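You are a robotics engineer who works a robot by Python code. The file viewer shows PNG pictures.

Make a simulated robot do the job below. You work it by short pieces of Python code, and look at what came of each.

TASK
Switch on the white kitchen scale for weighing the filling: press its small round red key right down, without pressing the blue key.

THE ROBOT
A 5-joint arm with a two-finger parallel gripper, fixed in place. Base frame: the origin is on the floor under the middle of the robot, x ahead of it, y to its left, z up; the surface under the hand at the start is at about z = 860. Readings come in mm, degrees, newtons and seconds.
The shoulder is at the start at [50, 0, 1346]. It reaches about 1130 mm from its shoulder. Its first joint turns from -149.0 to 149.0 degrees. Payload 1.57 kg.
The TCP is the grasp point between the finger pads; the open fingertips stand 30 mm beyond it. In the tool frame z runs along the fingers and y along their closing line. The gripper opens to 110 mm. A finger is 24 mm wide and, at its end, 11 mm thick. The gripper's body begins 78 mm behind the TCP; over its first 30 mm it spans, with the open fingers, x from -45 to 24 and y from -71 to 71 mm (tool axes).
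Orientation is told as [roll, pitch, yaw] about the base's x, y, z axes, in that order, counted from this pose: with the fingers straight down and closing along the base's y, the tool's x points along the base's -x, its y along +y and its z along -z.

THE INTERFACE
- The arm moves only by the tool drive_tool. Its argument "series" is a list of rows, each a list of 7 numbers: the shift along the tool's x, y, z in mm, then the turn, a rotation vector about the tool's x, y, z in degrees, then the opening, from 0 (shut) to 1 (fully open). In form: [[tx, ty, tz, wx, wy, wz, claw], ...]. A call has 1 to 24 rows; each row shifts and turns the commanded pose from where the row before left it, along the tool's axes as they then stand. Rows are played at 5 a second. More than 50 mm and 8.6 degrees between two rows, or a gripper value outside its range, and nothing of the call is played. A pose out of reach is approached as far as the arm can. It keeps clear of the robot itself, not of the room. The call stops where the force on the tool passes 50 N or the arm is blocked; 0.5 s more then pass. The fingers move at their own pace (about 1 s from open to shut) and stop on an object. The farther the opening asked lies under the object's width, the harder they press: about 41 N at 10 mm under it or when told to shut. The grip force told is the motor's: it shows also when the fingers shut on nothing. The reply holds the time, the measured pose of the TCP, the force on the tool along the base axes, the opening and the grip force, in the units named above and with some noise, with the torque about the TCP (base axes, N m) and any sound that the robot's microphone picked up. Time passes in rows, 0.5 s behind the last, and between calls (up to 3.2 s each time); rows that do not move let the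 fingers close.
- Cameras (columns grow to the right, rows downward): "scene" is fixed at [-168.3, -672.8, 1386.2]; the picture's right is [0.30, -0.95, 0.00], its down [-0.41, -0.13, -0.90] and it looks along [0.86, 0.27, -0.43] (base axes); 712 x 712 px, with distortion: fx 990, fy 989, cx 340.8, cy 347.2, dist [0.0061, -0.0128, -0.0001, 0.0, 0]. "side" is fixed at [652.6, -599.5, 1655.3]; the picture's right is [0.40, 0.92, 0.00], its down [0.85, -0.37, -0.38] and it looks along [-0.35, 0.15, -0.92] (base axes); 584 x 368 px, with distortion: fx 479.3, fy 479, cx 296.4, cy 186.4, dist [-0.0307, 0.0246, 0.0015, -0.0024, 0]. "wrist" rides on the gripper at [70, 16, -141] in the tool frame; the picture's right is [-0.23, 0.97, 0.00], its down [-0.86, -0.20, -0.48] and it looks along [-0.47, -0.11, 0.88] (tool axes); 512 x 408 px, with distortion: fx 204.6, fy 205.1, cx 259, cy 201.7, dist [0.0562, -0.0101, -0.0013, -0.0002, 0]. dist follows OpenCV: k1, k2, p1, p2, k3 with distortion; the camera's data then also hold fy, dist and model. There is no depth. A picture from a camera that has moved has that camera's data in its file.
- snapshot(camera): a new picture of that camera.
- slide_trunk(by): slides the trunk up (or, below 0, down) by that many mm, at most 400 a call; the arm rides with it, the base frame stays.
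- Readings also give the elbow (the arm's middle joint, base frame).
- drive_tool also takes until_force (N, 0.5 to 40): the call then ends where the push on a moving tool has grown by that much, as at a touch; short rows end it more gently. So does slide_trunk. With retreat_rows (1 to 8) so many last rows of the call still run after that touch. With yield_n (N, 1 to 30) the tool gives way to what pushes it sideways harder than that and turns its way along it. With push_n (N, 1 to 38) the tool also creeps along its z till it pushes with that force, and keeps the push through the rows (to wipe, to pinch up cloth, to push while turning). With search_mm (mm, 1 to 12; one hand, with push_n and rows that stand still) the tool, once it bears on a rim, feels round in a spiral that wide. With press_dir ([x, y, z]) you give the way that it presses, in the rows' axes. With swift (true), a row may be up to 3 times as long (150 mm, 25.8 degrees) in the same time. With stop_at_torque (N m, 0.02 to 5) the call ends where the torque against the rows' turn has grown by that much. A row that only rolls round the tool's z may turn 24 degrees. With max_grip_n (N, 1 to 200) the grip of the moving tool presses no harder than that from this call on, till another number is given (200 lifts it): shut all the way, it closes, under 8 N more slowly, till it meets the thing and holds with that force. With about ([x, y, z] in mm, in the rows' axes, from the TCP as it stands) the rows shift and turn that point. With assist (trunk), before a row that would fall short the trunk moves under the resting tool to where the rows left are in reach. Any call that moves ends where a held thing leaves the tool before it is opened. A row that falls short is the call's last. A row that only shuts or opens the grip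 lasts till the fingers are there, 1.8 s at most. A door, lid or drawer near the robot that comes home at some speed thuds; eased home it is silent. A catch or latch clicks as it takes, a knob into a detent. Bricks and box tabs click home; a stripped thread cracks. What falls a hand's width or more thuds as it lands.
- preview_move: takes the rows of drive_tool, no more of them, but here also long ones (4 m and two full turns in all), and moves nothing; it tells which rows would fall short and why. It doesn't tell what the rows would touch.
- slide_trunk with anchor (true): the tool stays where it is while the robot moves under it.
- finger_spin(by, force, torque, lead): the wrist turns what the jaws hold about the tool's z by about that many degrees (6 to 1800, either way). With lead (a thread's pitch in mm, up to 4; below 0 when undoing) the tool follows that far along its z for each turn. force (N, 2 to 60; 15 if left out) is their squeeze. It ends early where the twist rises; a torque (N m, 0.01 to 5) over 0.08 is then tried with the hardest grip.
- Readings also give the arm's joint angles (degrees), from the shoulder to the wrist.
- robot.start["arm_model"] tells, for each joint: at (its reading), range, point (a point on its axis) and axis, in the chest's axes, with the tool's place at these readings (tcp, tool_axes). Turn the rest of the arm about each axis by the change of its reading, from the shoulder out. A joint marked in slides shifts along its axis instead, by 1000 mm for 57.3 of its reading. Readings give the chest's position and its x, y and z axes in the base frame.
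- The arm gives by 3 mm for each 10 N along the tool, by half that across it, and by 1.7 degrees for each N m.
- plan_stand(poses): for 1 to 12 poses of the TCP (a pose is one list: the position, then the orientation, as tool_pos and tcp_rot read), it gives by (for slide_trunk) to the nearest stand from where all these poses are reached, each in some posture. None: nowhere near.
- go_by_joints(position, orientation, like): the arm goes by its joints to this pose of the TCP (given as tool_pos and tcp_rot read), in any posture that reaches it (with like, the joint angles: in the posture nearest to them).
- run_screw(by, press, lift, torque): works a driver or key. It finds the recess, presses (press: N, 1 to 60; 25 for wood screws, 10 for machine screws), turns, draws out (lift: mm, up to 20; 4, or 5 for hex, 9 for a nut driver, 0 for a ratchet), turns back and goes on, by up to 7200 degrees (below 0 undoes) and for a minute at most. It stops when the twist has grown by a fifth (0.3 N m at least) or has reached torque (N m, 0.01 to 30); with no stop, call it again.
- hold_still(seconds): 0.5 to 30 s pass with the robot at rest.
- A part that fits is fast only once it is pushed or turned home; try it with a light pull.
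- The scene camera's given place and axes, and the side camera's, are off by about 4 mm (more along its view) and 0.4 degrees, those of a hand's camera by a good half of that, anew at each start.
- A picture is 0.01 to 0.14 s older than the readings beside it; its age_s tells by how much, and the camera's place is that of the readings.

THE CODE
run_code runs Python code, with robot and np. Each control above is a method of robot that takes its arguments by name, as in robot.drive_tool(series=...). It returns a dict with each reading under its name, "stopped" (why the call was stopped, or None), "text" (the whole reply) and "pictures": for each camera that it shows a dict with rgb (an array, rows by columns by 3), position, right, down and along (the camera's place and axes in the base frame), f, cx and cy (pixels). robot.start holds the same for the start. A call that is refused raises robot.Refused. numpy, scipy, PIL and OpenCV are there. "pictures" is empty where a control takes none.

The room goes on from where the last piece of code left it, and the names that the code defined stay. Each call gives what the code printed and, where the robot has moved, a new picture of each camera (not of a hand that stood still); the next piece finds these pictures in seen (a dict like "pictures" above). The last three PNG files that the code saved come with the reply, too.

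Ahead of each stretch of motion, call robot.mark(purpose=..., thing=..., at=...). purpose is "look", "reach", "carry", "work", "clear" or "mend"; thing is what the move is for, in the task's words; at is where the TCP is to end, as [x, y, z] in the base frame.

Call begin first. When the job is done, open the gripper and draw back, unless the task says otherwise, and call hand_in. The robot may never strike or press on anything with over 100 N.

Request:
begin()

```text
The code runs in /workdir/runs/start0.
time_s: 0.0
tool_pos: [224.5, -537.7, 1107.3]
tcp_rot: [0.0, 0.1, -0.1]
ft_force: [-0.5, 0.3, -0.8]
wrist_torque: [0.03, 0.01, -0.01]
gripper_width: 110.1
gripper_force: 0.1
joint angles: [72.0, 0.0, 0.0, 2.6, 0.0, -90.0, -72.0]
elbow: [195.2, -443.7, 1344.6]
trunk travel left (down, up): [-841.0, 129.0]
chest position: [-0.8, 1.0, 1347.0]
chest axes: [[1.0, 0.0002, 0.0002], [-0.0002, 1.0, 0.0], [-0.0002, 0.0, 1.0]]
at 0 s; pictures: scene, wrist, side
```

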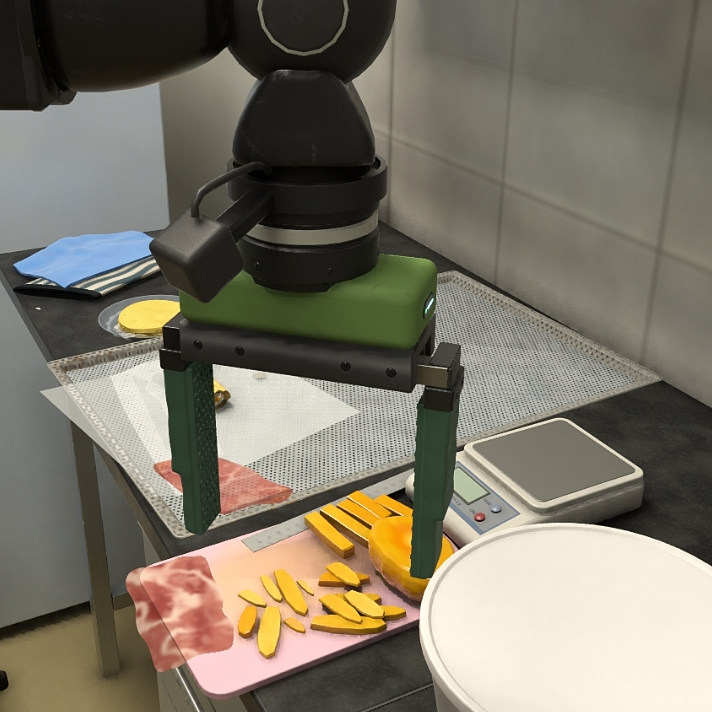

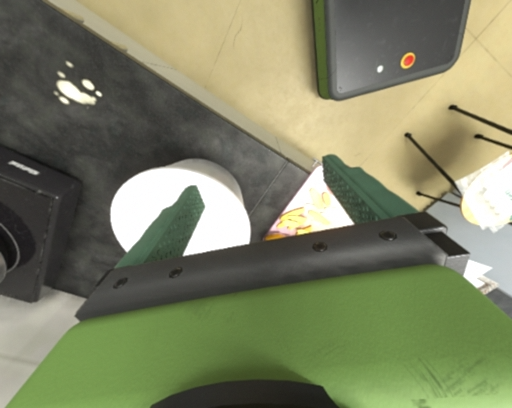

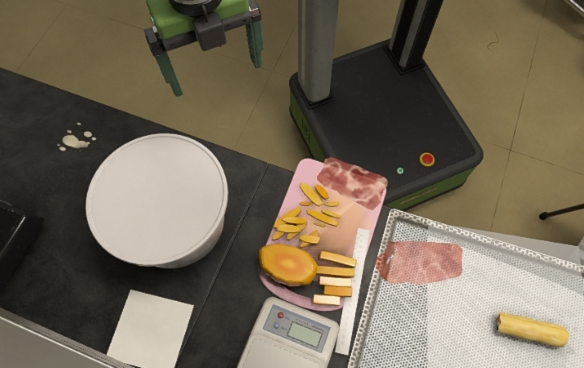

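```python
import cv2, json
from PIL import Image
S=robot.start
print(S.keys())
print(S['arm_model'])
for k,v in S['pictures'].items():
    print(k,{a:b for a,b in v.items() if a!='rgb'})
def crop(p,c,r,s,name):
    im=Image.fromarray(p['rgb']).crop((c[0]-r,c[1]-r,c[0]+r,c[1]+r)).resize((2*r*s,2*r*s),Image.BICUBIC); im.save(name)
crop(S['pictures']['scene'],(480,505),60,8,'a.png')
crop(S['pictures']['side'],(290,325),40,12,'b.png')
```

```text
dict_keys(['stopped', 'text', 'time_s', 'tool_pos', 'tcp_rot', 'ft_force', 'wrist_torque', 'gripper_width', 'gripper_force', 'joint angles', 'elbow', 'trunk travel left (down, up)', 'chest position', 'chest axes', 'pictures', 'arm_model'])
{'at': [71.99, 0.0, 0.0, 2.6, 0.0, -90.0, -72.0], 'range': [[-147.0, 147.0], [0.0, 0.0], [0.0, 0.0], [0.0, 22.0], [-164.0, 164.0], [-115.0, 115.0], [-172.0, 172.0]], 'point': [[50.2, 0.0, -109.9], [50.3, 0.0, 0.1], [173.9, -380.4, 0.1], [194.1, -442.5, 0.1], [194.1, -442.5, 0.1], [225.0, -537.6, 0.1], [225.0, -537.6, -64.9]], 'axis': [[-0.0002, 0.0, -1.0], [0.0, 0.0, 0.0], [0.0, 0.0, 0.0], [0.3091, -0.951, 0.0], [0.3091, -0.951, 0.0], [-0.951, -0.3091, 0.0002], [-0.0003, 0.0, -1.0]], 'slides': [False, False, False, True, False, False, False], 'tcp': [225.0, -537.6, -237.9], 'tool_axes': [[-1.0, -0.0001, 0.0003], [-0.0001, 1.0, 0.0], [-0.0003, 0.0, -1.0]]}
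scene {'position': array([-168.3, -672.8, 1386.2]), 'right': array([ 0.3002, -0.9539,  0.    ]), 'down': array([-0.4109, -0.1293, -0.9024]), 'along': array([ 0.8608,  0.2709, -0.4308]), 'f': 990.0, 'cx': 340.8, 'cy': 347.2, 'fy': 989.0, 'dist': array([ 0.0061, -0.0128, -0.0001,  0.    ,  0.    ]), 'model': 'radial', 'age_s': 0.092}
wrist {'position': array([ 155.1, -522.3, 1247.7]), 'right': array([2.261e-01, 9.741e-01, 1.000e-04]), 'down': array([ 0.8553, -0.1985,  0.4786]), 'along': array([ 0.4662, -0.1083, -0.878 ]), 'f': 204.6, 'cx': 259.0, 'cy': 201.7, 'fy': 205.1, 'dist': array([ 0.0562, -0.0101, -0.0013, -0.0002,  0.    ]), 'model': 'radial', 'age_s': 0.047}
side {'position': array([ 652.6, -599.5, 1655.3]), 'right': array([0.3997, 0.9167, 0.    ]), 'down': array([ 0.847 , -0.3693, -0.3824]), 'along': array([-0.3506,  0.1529, -0.924 ]), 'f': 479.3, 'cx': 296.4, 'cy': 186.4, 'fy': 479.0, 'dist': array([-0.0307,  0.0246,  0.0015, -0.0024,  0.    ]), 'model': 'radial', 'age_s': 0.093}
at 0 s; pictures: a.png, b.png
```

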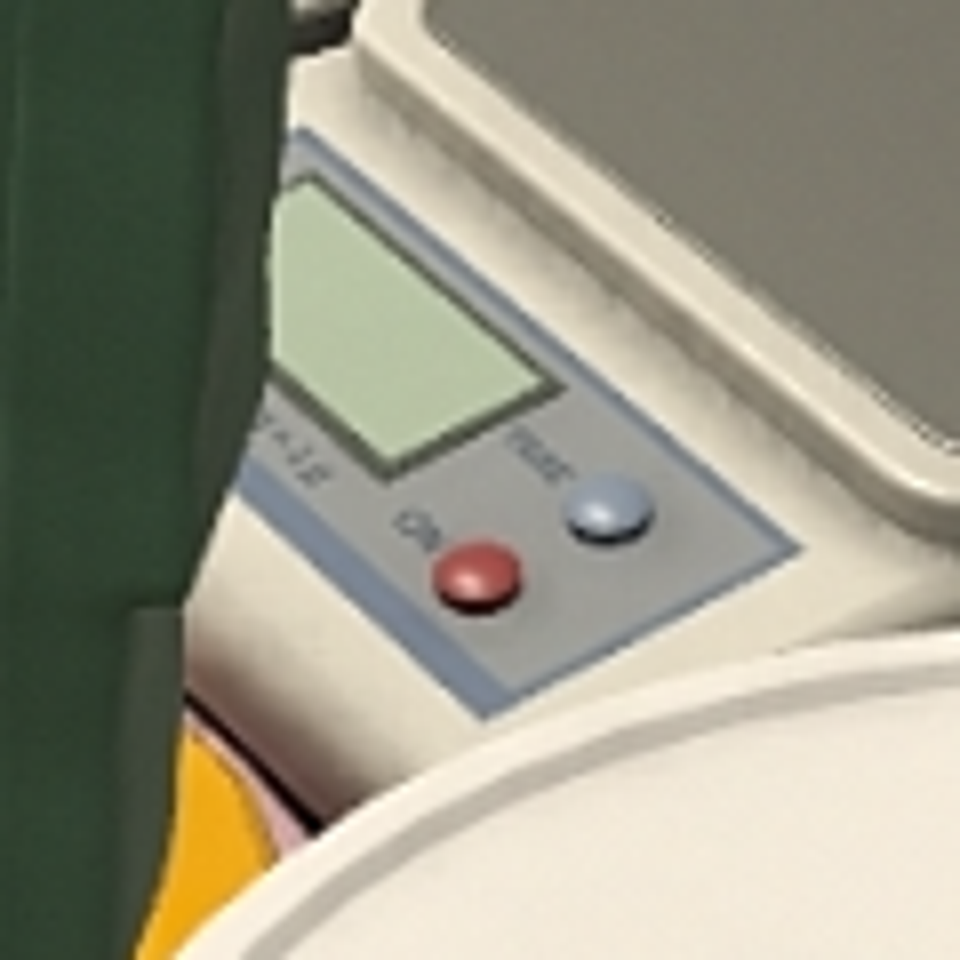

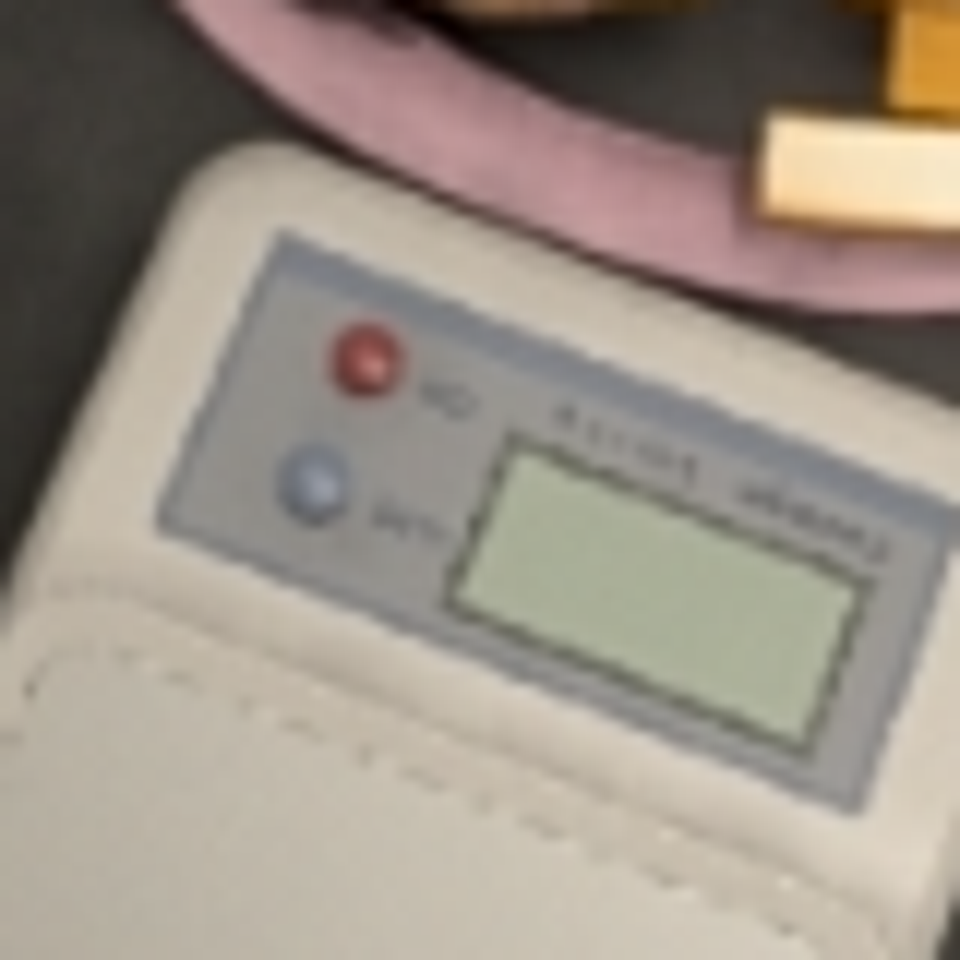

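```python
def K(p): return np.array([[p['f'],0,p['cx']],[0,p['fy'],p['cy']],[0,0,1.]])
def Rc(p): return np.array([p['right'],p['down'],p['along']])
def ray(p,uv):
    n=cv2.undistortPoints(np.array([[uv]],float),K(p),np.array(p['dist'],float))[0,0]
    d=Rc(p).T@np.array([n[0],n[1],1]); return np.array(p['position'],float),d/np.linalg.norm(d)
def proj(p,X):
    X=np.atleast_2d(np.array(X,float)); c=(X-p['position'])@Rc(p).T
    return cv2.projectPoints(c,np.zeros(3),np.zeros(3),K(p),np.array(p['dist'],float))[0][:,0]
def tri(rs):
    A=np.zeros((3,3));b=np.zeros(3)
    for o,d in rs:
        M=np.eye(3)-np.outer(d,d);A+=M;b+=M@o
    X=np.linalg.solve(A,b)
    return X,[float(np.linalg.norm(np.cross(X-o,d))) for o,d in rs]
def atz(p,uv,z):
    o,d=ray(p,uv); return o+d*(z-o[2])/d[2]
P=S['pictures']
A=lambda x,y:(420+(x+.5)/8-.5,445+(y+.5)/8-.5)
B=lambda x,y:(250+(x+.5)/12-.5,285+(y+.5)/12-.5)
pairs={'red':(A(478,574),B(367,360)),'blue':(A(610,508),B(315,484)),'pc1':(A(485,720),B(281,229)),'pc2':(A(803,548),B(154,528)),'pc3':(A(303,125),B(858,818)),'d1':(A(388,484),B(511,431)),'d2':(A(566,386),B(444,607)),'d3':(A(311,167),B(809,760))}
np.set_printoptions(precision=1,suppress=True)
T0={}
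for k,(a,b) in pairs.items():
    X,e=tri([ray(P['scene'],a),ray(P['side'],b)]);T0[k]=X;print(k,X,np.array(e))
crop(P['scene'],(310,480),150,3,'a.png')
crop(P['side'],(200,60),80,6,'b.png')
Image.fromarray(P['wrist']['rgb']).resize((1280,1020),Image.BICUBIC).save('c.png')
for z in (960,980,1000,1020,1040):
    print(z,[atz(P['side'],uv,z) for uv in [(228,190),(87,205),(160,133),(150,266)]], [atz(P['scene'],uv,z) for uv in [(420,615),(560,522)]])
```

```text
red [ 548.7 -577.8  882.5] [4.3 4.3]
blue [ 560.9 -590.1  885.7] [4.4 4.4]
pc1 [ 528.  -582.1  878.7] [3.9 3.9]
pc2 [ 557.9 -611.3  887. ] [4.3 4.3]
pc3 [ 626.5 -542.8  886.6] [4.5 4.5]
d1 [ 564.4 -564.5  881.2] [3.9 3.9]
d2 [ 581.8 -581.2  886.4] [4. 4.]
d3 [ 617.6 -545.5  886.6] [4.5 4.5]
960 [array([ 351.6, -585. ,  960. ]), array([ 287.6, -794. ,  960. ]), array([ 211.4, -652.3,  960. ]), array([ 418.9, -732.3,  960. ])] [array([ 320.1, -572. ,  960. ]), array([ 448.8, -646.1,  960. ])]
980 [array([ 360.2, -585.4,  980. ]), array([ 298.1, -788.4,  980. ]), array([ 224.1, -650.8,  980. ]), array([ 425.6, -728.5,  980. ])] [array([ 297.2, -576.8,  980. ]), array([ 419.9, -647.4,  980. ])]
1000 [array([ 368.9, -585.8, 1000. ]), array([ 308.6, -782.8, 1000. ]), array([ 236.8, -649.3, 1000. ]), array([ 432.3, -724.7, 1000. ])] [array([ 274.3, -581.5, 1000. ]), array([ 390.9, -648.6, 1000. ])]
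1020 [array([ 377.6, -586.2, 1020. ]), array([ 319.1, -777.2, 1020. ]), array([ 249.5, -647.7, 1020. ]), array([ 439.1, -720.8, 1020. ])] [array([ 251.3, -586.2, 1020. ]), array([ 361.9, -649.9, 1020. ])]
1040 [array([ 386.2, -586.6, 1040. ]), array([ 329.6, -771.6, 1040. ]), array([ 262.2, -646.2, 1040. ]), array([ 445.8, -717. , 1040. ])] [array([ 228.4, -590.9, 1040. ]), array([ 333. , -651.1, 1040. ])]
at 0 s; pictures: a.png, b.png, c.png
```

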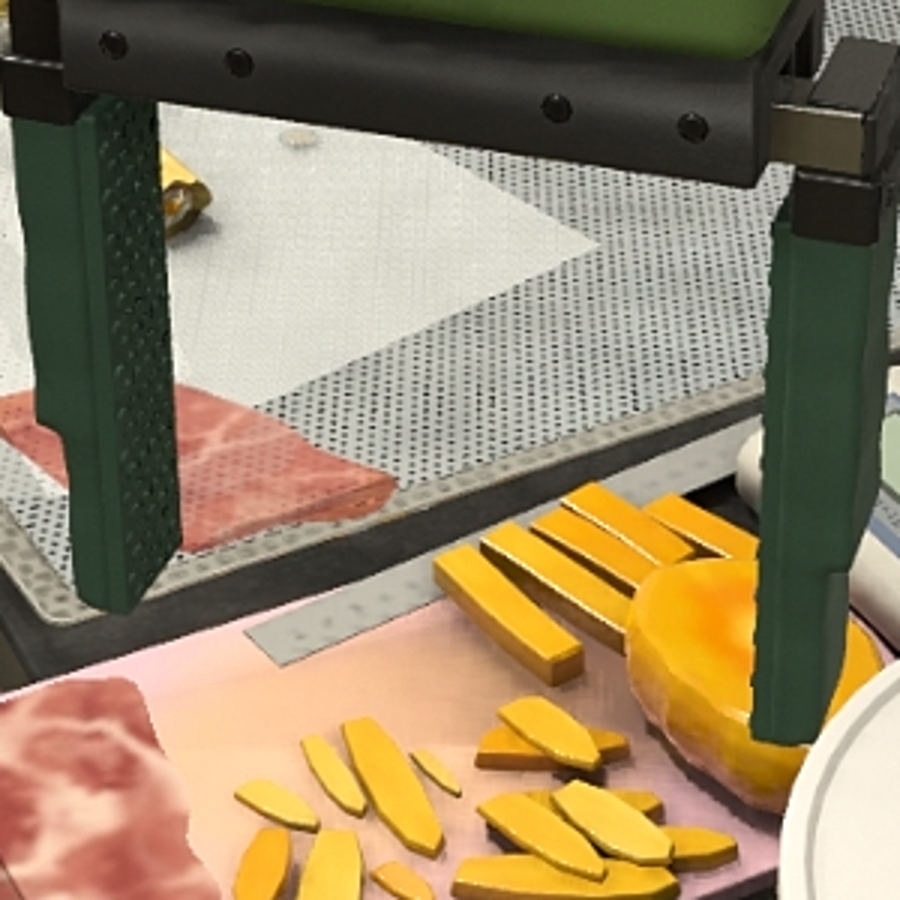

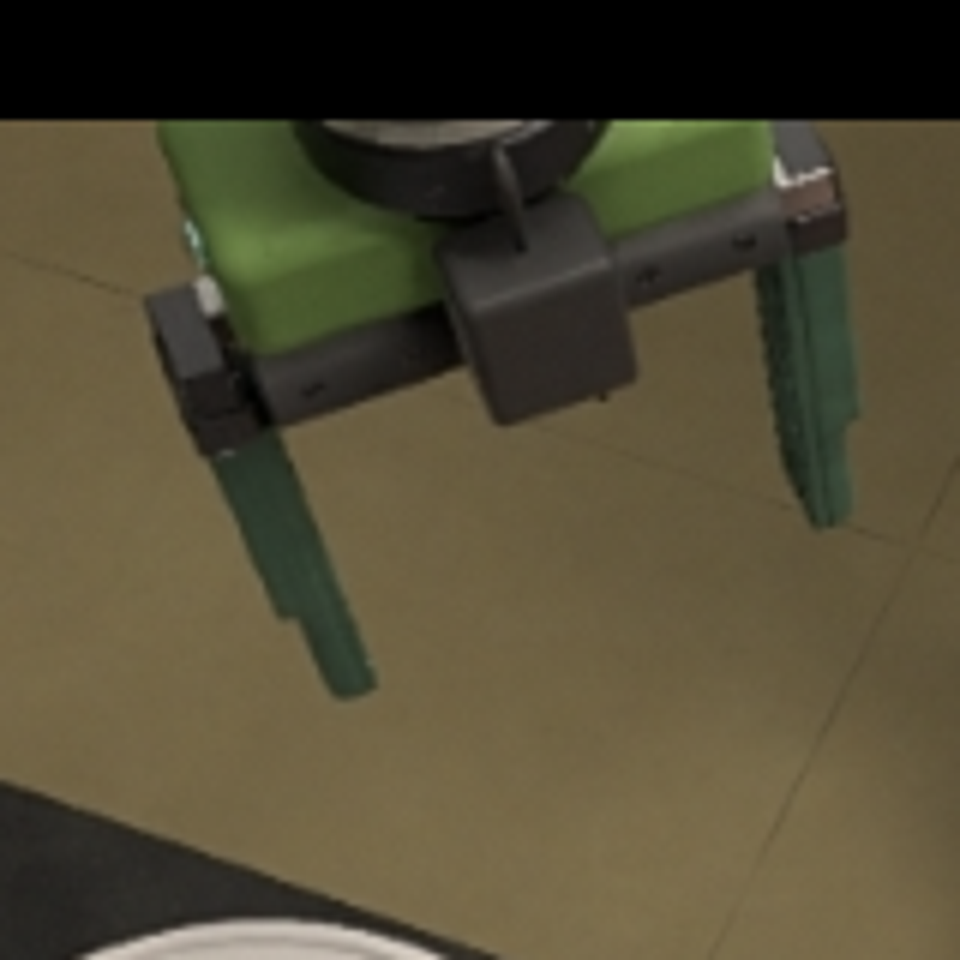

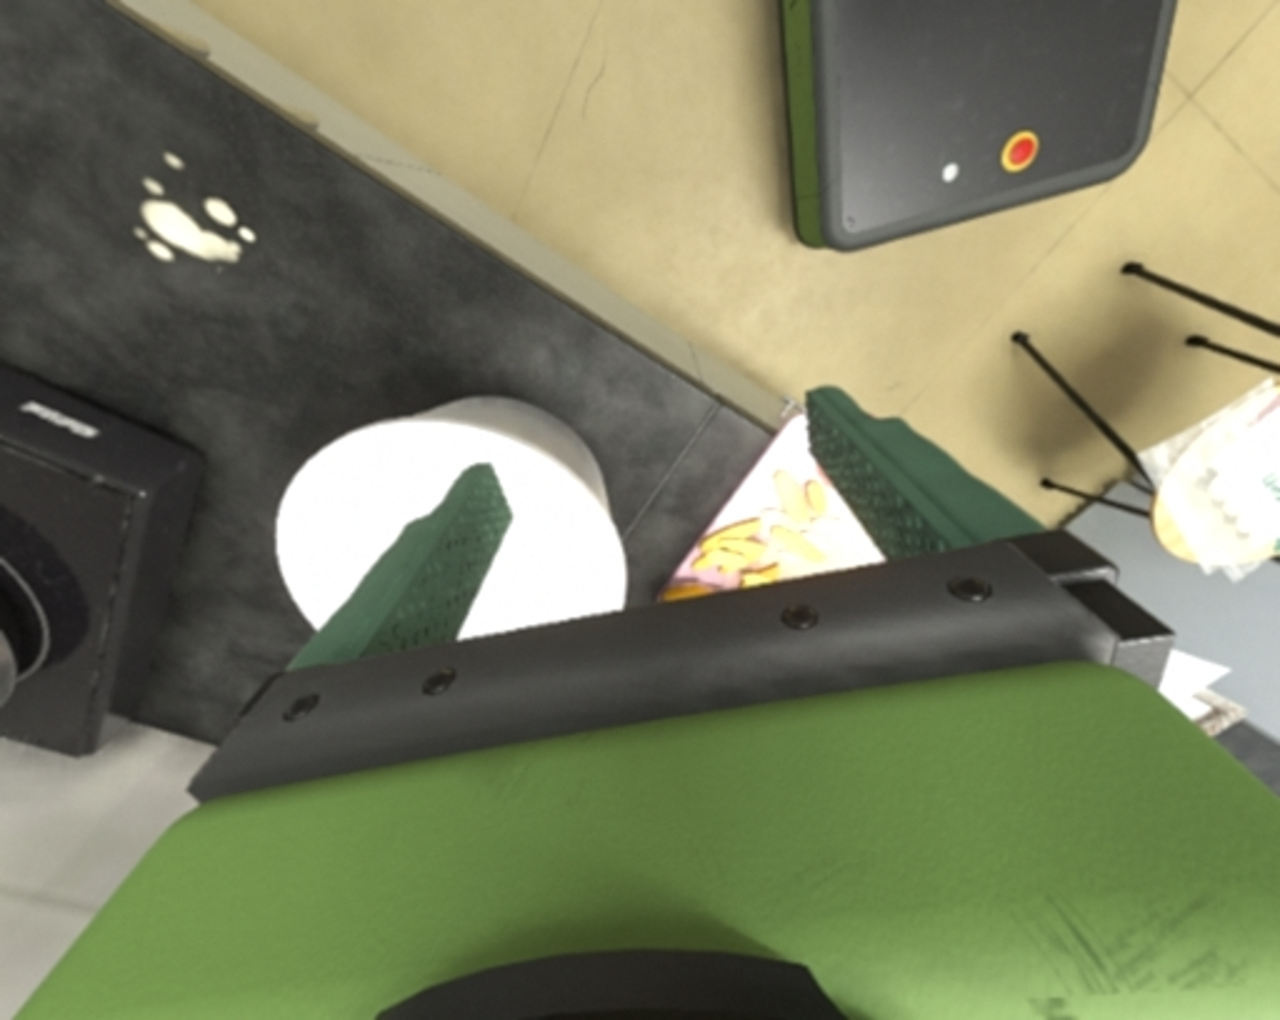

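```python
from scipy.spatial.transform import Rotation as Rot, Slerp
R0=np.diag([-1.,1,-1])
def Rof(rpy): return Rot.from_euler('xyz',rpy,degrees=True).as_matrix()@R0
def rpyof(R): return Rot.from_matrix(R@R0.T).as_euler('xyz',degrees=True)
pts=np.array([T0[k] for k in ('pc1','pc2','pc3','d1','d2','d3')]);c=pts.mean(0)
n=np.linalg.svd(pts-c)[2][2]; n*=np.sign(n[2])
print('n',n.round(3).tolist(),np.degrees(np.arccos(n[2])),(T0['red']-c)@n,(T0['blue']-c)@n)
u=T0['pc2']-T0['pc1'];u-=n*(u@n);u/=np.linalg.norm(u)
zt=-n;yt=-u;xt=np.cross(yt,zt);Rg=np.c_[xt,yt,zt]
print(rpyof(Rg),Rg.round(3).tolist())
touch=T0['red']+30*n-5.0*u
hover=touch+35*n
print(touch,hover)
def rows_for(p,R,poses):
    out=[]
    for q,Q,g in poses:
        out.append([*(R.T@(q-p)),*Rot.from_matrix(R.T@Q).as_rotvec(degrees=True),g]);p,R=q,Q
    return [[float(a) for a in r] for r in out]
p0=np.array(S['tool_pos']);Rs=Rof(S['tcp_rot'])
sl=Slerp([0,1],Rot.from_matrix([Rs,Rg]))
c1=p0+np.array([170,0,0]);c2=hover+130*n
N=16;poses=[]
for i in range(1,N+1):
    t=i/N;s=t*t*(3-2*t)
    q=(1-s)**3*p0+3*(1-s)**2*s*c1+3*(1-s)*s*s*c2+s**3*hover
    poses.append((q,sl(min(1,s/0.9)).as_matrix(),max(0,1-t/0.6)))
rows=rows_for(p0,Rs,poses)
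for r,q in zip(rows,poses):print(np.array(r),q[0])
print(robot.preview_move(series=rows)['text'])
print(robot.plan_stand(poses=[[*map(float,hover),*map(float,rpyof(Rg))],[*map(float,touch-8*n),*map(float,rpyof(Rg))]])['text'])
```

```text
n [-0.14, 0.14, 0.98] 11.41786037581472 1.5048016175231371 1.1500949357453263
[-11.4   0.2  45.6] [[-0.699, -0.701, 0.14], [-0.715, 0.685, -0.14], [0.003, -0.198, -0.98]]
[ 541.  -570.2  910.9] [ 536.1 -565.3  945.2]
[-5.7  0.   0.   0.1 -0.1 -0.6  0.9] [ 230.2 -537.7 1107.3]
[-15.9  -0.2   0.2   0.4  -0.2  -1.6   0.8] [ 246.2 -537.8 1107.1]
[-24.2  -1.1   0.8   0.6  -0.2  -2.5   0.7] [ 270.3 -537.9 1106.4]
[-30.1  -2.8   2.    0.8  -0.3  -3.2   0.6] [ 300.6 -538.4 1104.5]
[-33.5  -5.3   4.1   0.9  -0.4  -3.8   0.5] [ 334.5 -539.2 1101. ]
[-34.4  -8.1   6.8   1.   -0.4  -4.3   0.4] [ 370.  -540.5 1095.1]
[-32.9 -10.7  10.2   1.1  -0.5  -4.6   0.3] [ 404.9 -542.3 1086.2]
[-29.3 -12.4  13.8   1.1  -0.5  -4.7   0.2] [ 437.2 -544.7 1074.1]
[-24.2 -12.8  17.4   1.1  -0.5  -4.7   0.1] [ 465.6 -547.5 1058.6]
[-18.4 -11.9  20.5   1.1  -0.5  -4.6   0. ] [ 489.1 -550.7 1040.2]
[-12.7  -9.8  22.4   1.   -0.4  -4.3   0. ] [ 507.2 -554.  1019.7]
[-7.8 -6.9 22.8  0.9 -0.4 -3.8  0. ] [ 520.1 -557.4  998.4]
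[-4.  -4.  21.3  0.7 -0.3 -2.8  0. ] [ 528.4 -560.5  978.2]
[-1.6 -1.7 17.7  0.   0.   0.   0. ] [ 533.2 -563.   961.2]
[-0.4 -0.4 12.   0.   0.   0.   0. ] [ 535.4 -564.7  949.5]
[-0.  -0.   4.4  0.   0.   0.   0. ] [ 536.1 -565.3  945.2]
would fall short: row 5, 6, 7, 8, 9, 10, 11, 12, 13, 14, 15, 16 (row 5: the arm can't take that pose from this posture; short by 34.0 mm and 4.0 degrees; no clear posture reaches the last pose from here; with assist the robot looks for a place from which the rows are in reach)
by: None
at 0 s; pictures: scene, wrist, side
```

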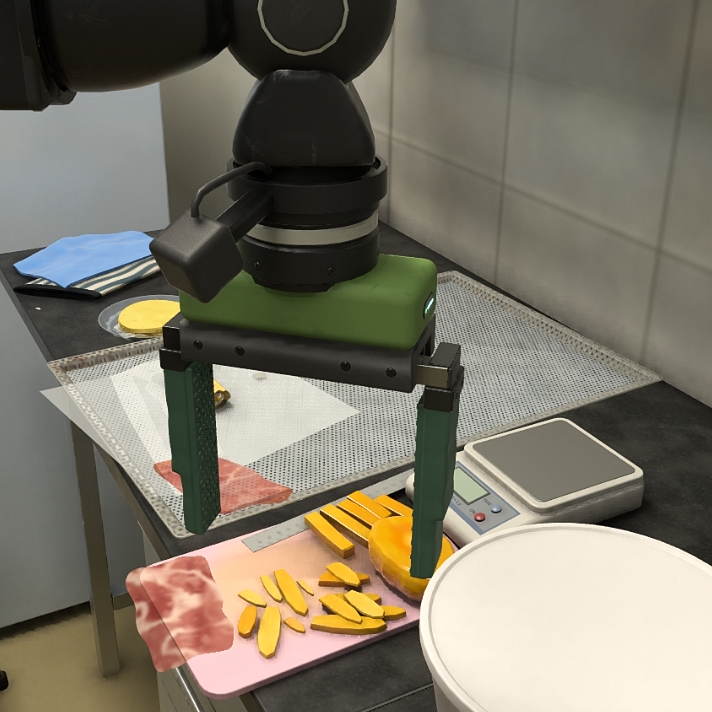

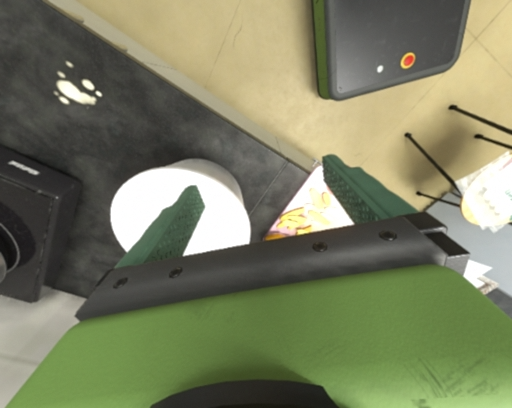

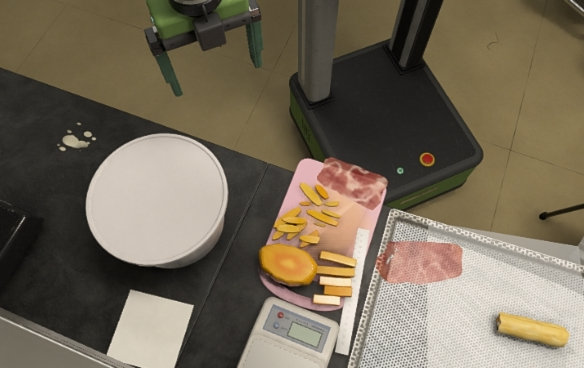

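```python
L=lambda *a:[float(x) for b in a for x in b]
for nm,ps in {'hover':[L(hover,rpyof(Rg))],'touch':[L(touch,rpyof(Rg))],'hover v':[L(hover,[0,0,45])],'touch v':[L(touch,[0,0,45])],'both v':[L(hover,[0,0,45]),L(touch,[0,0,45])],'near':[L(touch+5*n,rpyof(Rg)),L(touch-5*n,rpyof(Rg))]}.items():
    print(nm,robot.plan_stand(poses=ps)['text'])
def pv(nm,poses):
    print(nm,robot.preview_move(series=rows_for(p0,Rs,poses))['text'])
pv('down',[(p0+[0,0,-5*i],Rs,1) for i in range(1,20)])
pv('flat',[(p0+(np.array([hover[0],hover[1],p0[2]])-p0)*i/12,Rof([0,0,45*i/12]),1) for i in range(1,13)])
pv('flat tilt',[(p0+(np.array([hover[0],hover[1],p0[2]+4.7])-p0)*i/12,sl(i/12).as_matrix(),1) for i in range(1,13)])
```

```text
hover by: None
touch by: -200.0
hover v by: None
touch v by: None
both v by: None
near by: None
down would fall short: row 1, 2, 3, 4, 5, 6, 7, 8, 9, 10, 11, 12, 13, 14, 15, 16, 17, 18, 19 (row 1: the arm can't take that pose from this posture; short by 5.0 mm and 0.0 degrees; no clear posture reaches the last pose from here; with assist the robot looks for a place from which the rows are in reach)
flat every row is in reach
flat tilt every row is in reach
at 0 s; pictures: scene, wrist, side
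```

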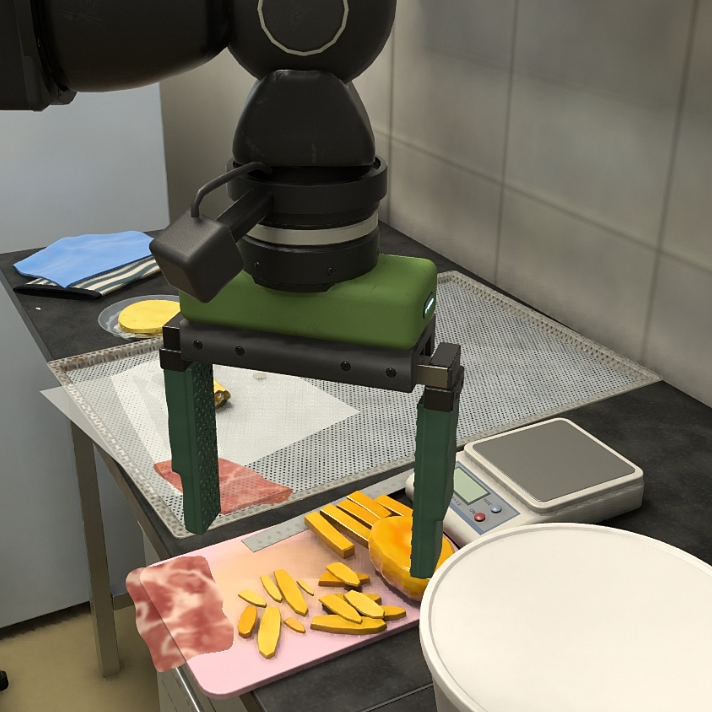

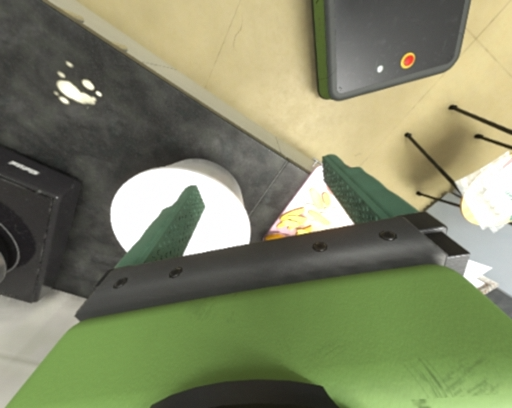

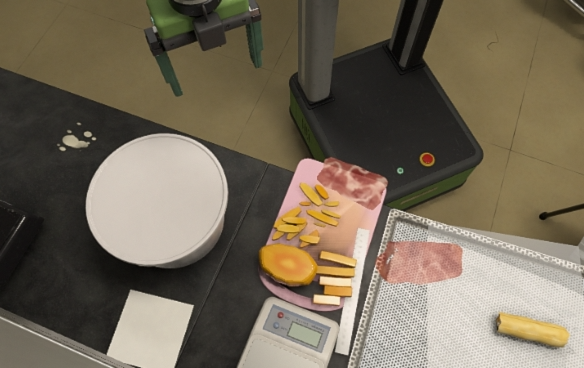

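```python
N=14;poses=[]
for i in range(1,N+1):
    t=i/N;s=t*t*(3-2*t)
    Q=sl(s).as_matrix()
    q=p0+(touch-p0)*s; q[2]=p0[2]+238*(1+Q[2,2])
    poses.append((q,Q,max(0,1-t/0.7)))
rows=rows_for(p0,Rs,poses)
t=robot.preview_move(series=rows)['text'];print(t)
if 'every row is in reach' in t:
    robot.mark(purpose='reach',thing='red key of the white kitchen scale',at=L(touch+[0,0,35]))
    r=robot.drive_tool(series=rows);print(r['text'])
    r1=r;H1={c:robot.snapshot(camera=c)['pictures'][c] for c in ('scene','wrist','side')}
    if r['stopped'] is None and np.linalg.norm(np.array(r['tool_pos'])[:2]-touch[:2])<6:
        r=robot.slide_trunk(by=float(touch[2]+35-r['tool_pos'][2]));print(r['text']);r2=r
```

```text
every row is in reach
time_s: 3.5
tool_pos: [539.9, -571.7, 1111.5]
tcp_rot: [-11.4, 0.1, 45.5]
ft_force: [1.0, -0.4, -0.1]
wrist_torque: [0.02, -0.01, 0.02]
gripper_width: 0.2
gripper_force: 31.9
joint angles: [49.7, 0.0, 0.0, 10.6, 1.0, -78.6, -95.2]
elbow: [440.9, -461.9, 1346.1]
joints allow a turn about the tool's z of: [260.0, -70.0]
trunk travel left (down, up): [-841.0, 129.0]
chest position: [-0.7, 1.0, 1347.0]
chest axes: [[1.0, 0.0002, 0.0001], [-0.0002, 1.0, 0.0], [-0.0001, 0.0, 1.0]]
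time_s: 5.8
tool_pos: [540.7, -571.2, 946.6]
tcp_rot: [-11.5, 0.1, 45.5]
ft_force: [-0.2, 0.0, -0.2]
wrist_torque: [0.06, -0.01, 0.01]
gripper_width: 0.2
gripper_force: 31.4
joint angles: [49.7, 0.0, 0.0, 10.6, 1.0, -78.6, -95.3]
elbow: [443.7, -459.6, 1180.7]
trunk travel left (down, up): [-675.0, 295.0]
chest position: [0.6, -0.2, 1179.2]
chest axes: [[1.0, 0.0002, 0.0001], [-0.0002, 1.0, 0.0], [-0.0001, 0.0, 1.0]]
at 6 s; pictures: scene, wrist, side
```

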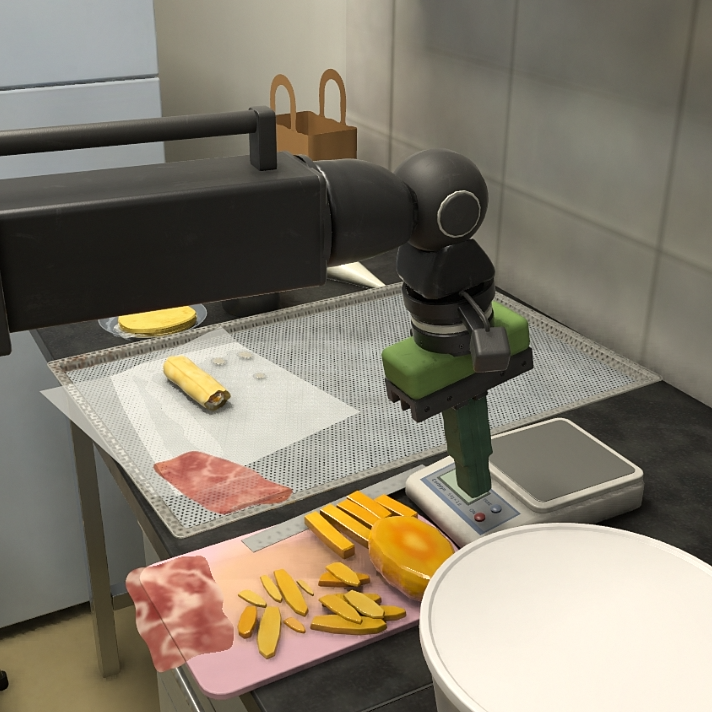

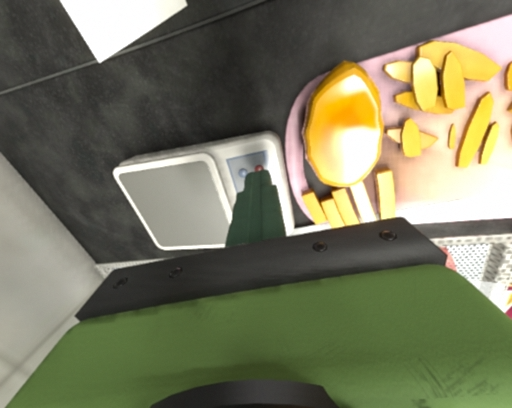

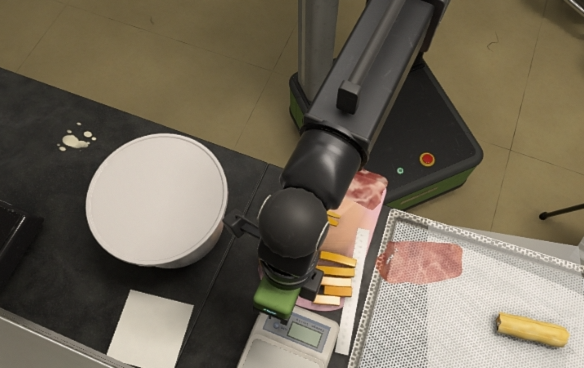

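```python
H2=dict(seen)
p2=np.array(r2['tool_pos']);R2=Rof(r2['tcp_rot'])
tip=np.array([[12,-11,30],[12,11,30],[-12,11,30],[-12,-11,30]])@R2.T+p2
def over(p,c,r,s,name,poly=None,pts=()):
    im=cv2.resize(np.ascontiguousarray(p['rgb'][c[1]-r:c[1]+r,c[0]-r:c[0]+r]),None,fx=s,fy=s,interpolation=cv2.INTER_CUBIC)
    f=lambda X:np.round((proj(p,X)-[c[0]-r,c[1]-r]+.5)*s-.5).astype(np.int32)
    if poly is not None:
        for q in f(poly): cv2.circle(im,tuple(map(int,q)),4,(255,255,0),-1)
    for X in pts: cv2.drawMarker(im,tuple(map(int,f(X)[0])),(0,255,0),cv2.MARKER_CROSS,14,1)
    Image.fromarray(im).save(name)
over(H2['scene'],(480,495),40,12,'a.png',tip,T0.values())
over(H2['wrist'],(252,172),30,16,'b.png',tip,T0.values())
print(proj(H1['wrist'],T0['red']))
Image.fromarray(H1['wrist']['rgb']).crop((200,100,300,200)).resize((1000,1000),Image.BICUBIC).save('c.png')
```

```text
[[280.2 132.7]]
at 6 s; pictures: a.png, b.png, c.png
```

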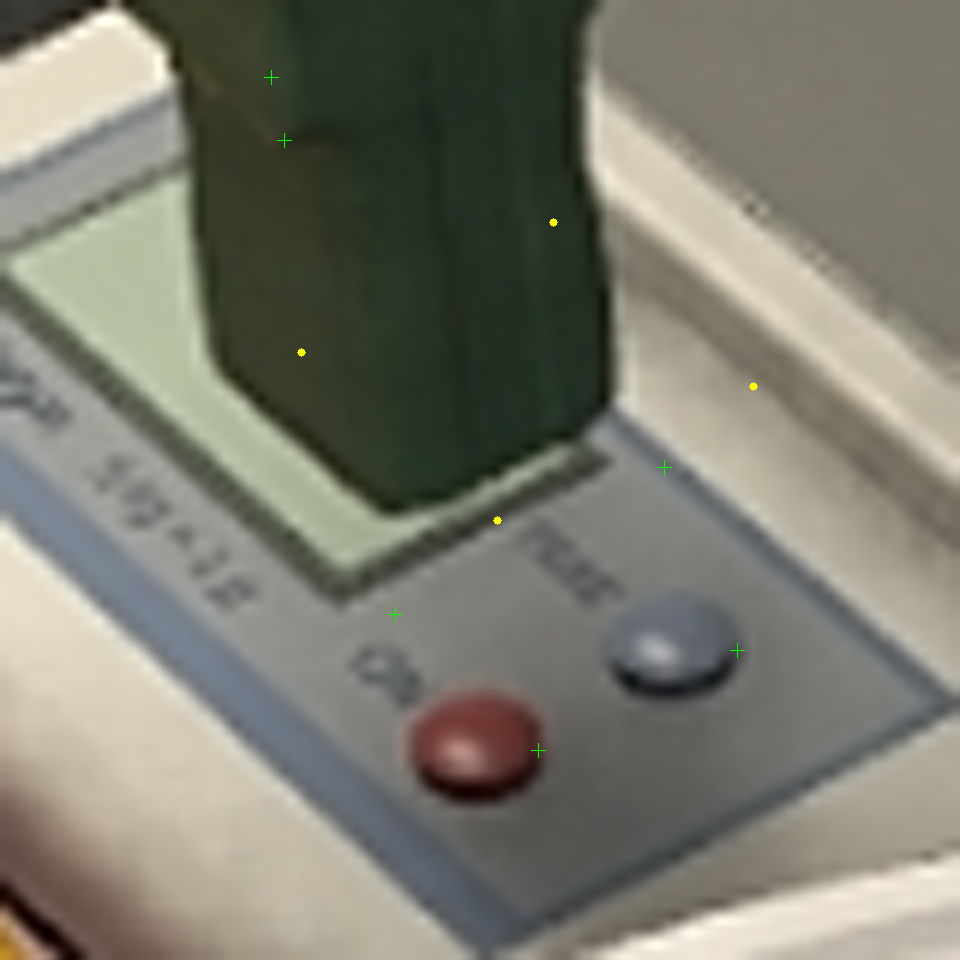

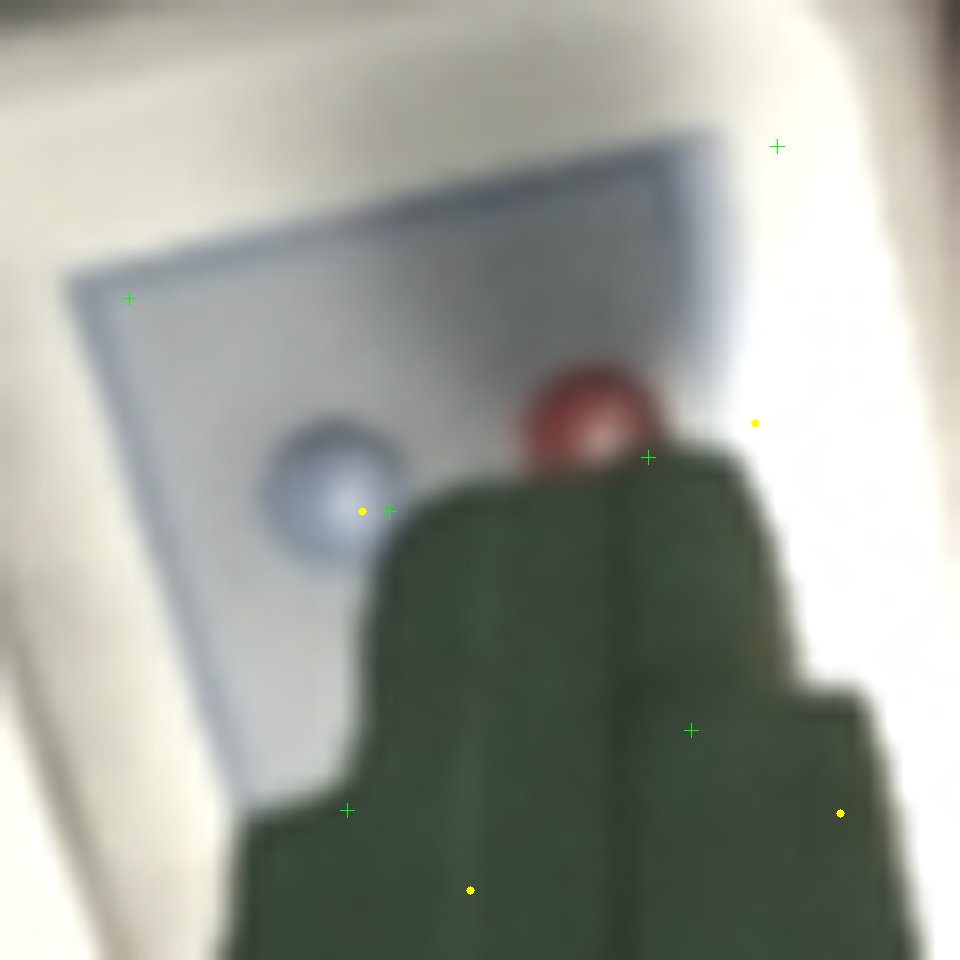

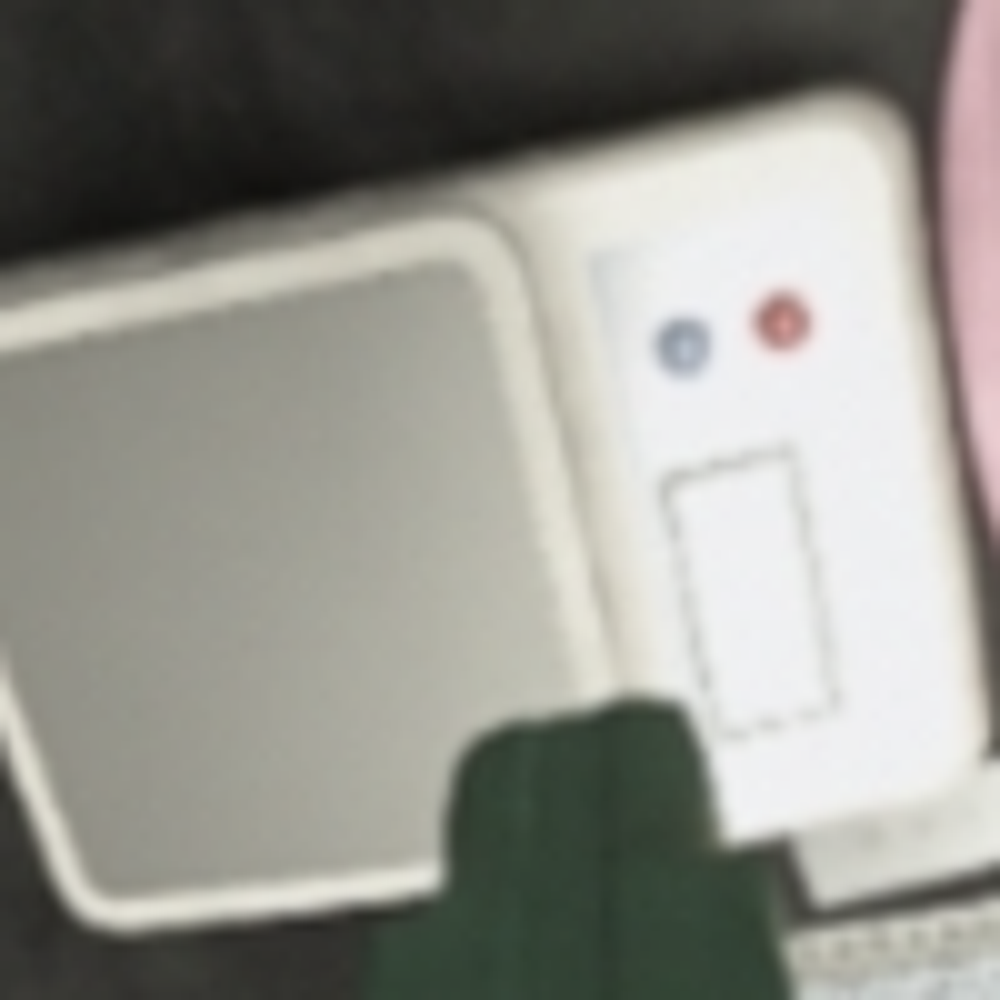

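```python
a=lambda x,y:(440+(x+.5)/12-.5+9.3,455+(y+.5)/12-.5-1.0)
b=lambda x,y:(222+(x+.5)/16-.5,142+(y+.5)/16-.5)
c_=lambda x,y:(200+(x+.5)/10-.5,100+(y+.5)/10-.5)
obs={'red':(a(476,742),b(594,432),c_(782,320)),'blue':(a(673,643),b(335,492),c_(683,346))}
T1={}
for k,(x,y,z) in obs.items():
    rs=[ray(H2['scene'],x),ray(H2['wrist'],y),ray(H1['wrist'],z),ray(P['side'],pairs[k][1])]
    for idx in ([0,1],[1,2],[0,1,2],[0,1,2,3]):
        X,e=tri([rs[i] for i in idx])
        if idx==[0,1,2]:T1[k]=X
        loc=R2.T@(X-p2); dn=R2.T@np.array([0,0,-1.]); d=(loc[2]-30)/dn[2]
        print(k,idx,X,np.array(e),'drop',round(d,1),'meets tip face at',loc-d*dn)
```

```text
red [0, 1] [ 548.  -581.6  885.5] [0.2 0.2] drop 33.0 meets tip face at [ 2.3 -6.6 30. ]
red [1, 2] [ 549.5 -582.   882.3] [0.4 0.4] drop 36.5 meets tip face at [ 1.5 -8.1 30. ]
red [0, 1, 2] [ 548.6 -581.9  885. ] [0.5 0.3 0.7] drop 33.6 meets tip face at [ 2.  -7.3 30. ]
red [0, 1, 2, 3] [ 549.1 -581.9  884.4] [0.7 0.5 0.6 0.5] drop 34.3 meets tip face at [ 1.7 -7.7 30. ]
blue [0, 1] [ 560.6 -593.5  888.3] [0.1 0.1] drop 33.8 meets tip face at [  2.  -24.3  30. ]
blue [1, 2] [ 561.9 -593.9  885.8] [0.3 0.3] drop 36.5 meets tip face at [  1.3 -25.6  30. ]
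blue [0, 1, 2] [ 561.1 -593.7  887.9] [0.3 0.3 0.5] drop 34.3 meets tip face at [  1.8 -24.8  30. ]
blue [0, 1, 2, 3] [ 561.4 -593.9  887.5] [0.6 0.4 0.3 0.6] drop 34.7 meets tip face at [  1.7 -25.2  30. ]
at 6 s; pictures: none, as the robot has not moved
```

```python
d=R2@np.array([0.8,-2.0,0]);d[2]=0
goal=p2+d+[0,0,-36]
robot.mark(purpose='work',thing='red key of the white kitchen scale',at=L(goal))
r=robot.drive_tool(series=[L(R2.T@d,[0,0,0,0])]);print(r['tool_pos'],r['stopped'])
r=robot.slide_trunk(by=-40,until_force=8);print(r['text']);r3=r
H3={c:robot.snapshot(camera=c)['pictures'][c] for c in ('scene','wrist')}
over(H3['scene'],(480,505),40,12,'a.png');over(H3['wrist'],(252,182),30,16,'b.png')
if r['ft_force'][2]>7:
    robot.mark(purpose='clear',thing='red key of the white kitchen scale',at=L(np.array(r['tool_pos'])+[0,0,80]))
    r=robot.slide_trunk(by=80);print(r['text'])
```

```text
[539.4, -572.4, 946.9] None
time_s: 9.2
tool_pos: [539.9, -573.1, 914.0]
tcp_rot: [-11.7, 0.0, 45.4]
ft_force: [0.5, -1.0, 2.7]
wrist_torque: [-0.06, -0.04, 0.04]
gripper_width: 0.2
gripper_force: 32.1
joint angles: [49.8, 0.0, 0.0, 10.6, 1.1, -78.3, -95.4]
elbow: [437.9, -461.6, 1149.2]
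trunk travel left (down, up): [-642.0, 328.0]
chest position: [-0.4, 0.9, 1147.3]
chest axes: [[1.0, 0.0001, 0.0002], [-0.0001, 1.0, -0.0001], [-0.0002, 0.0001, 1.0]]
heard: click
stopped: the force on the tool changed by as much as was asked; the commanded pose is now the measured one
at 9 s; pictures: scene, wrist, side, a.png, b.png
```

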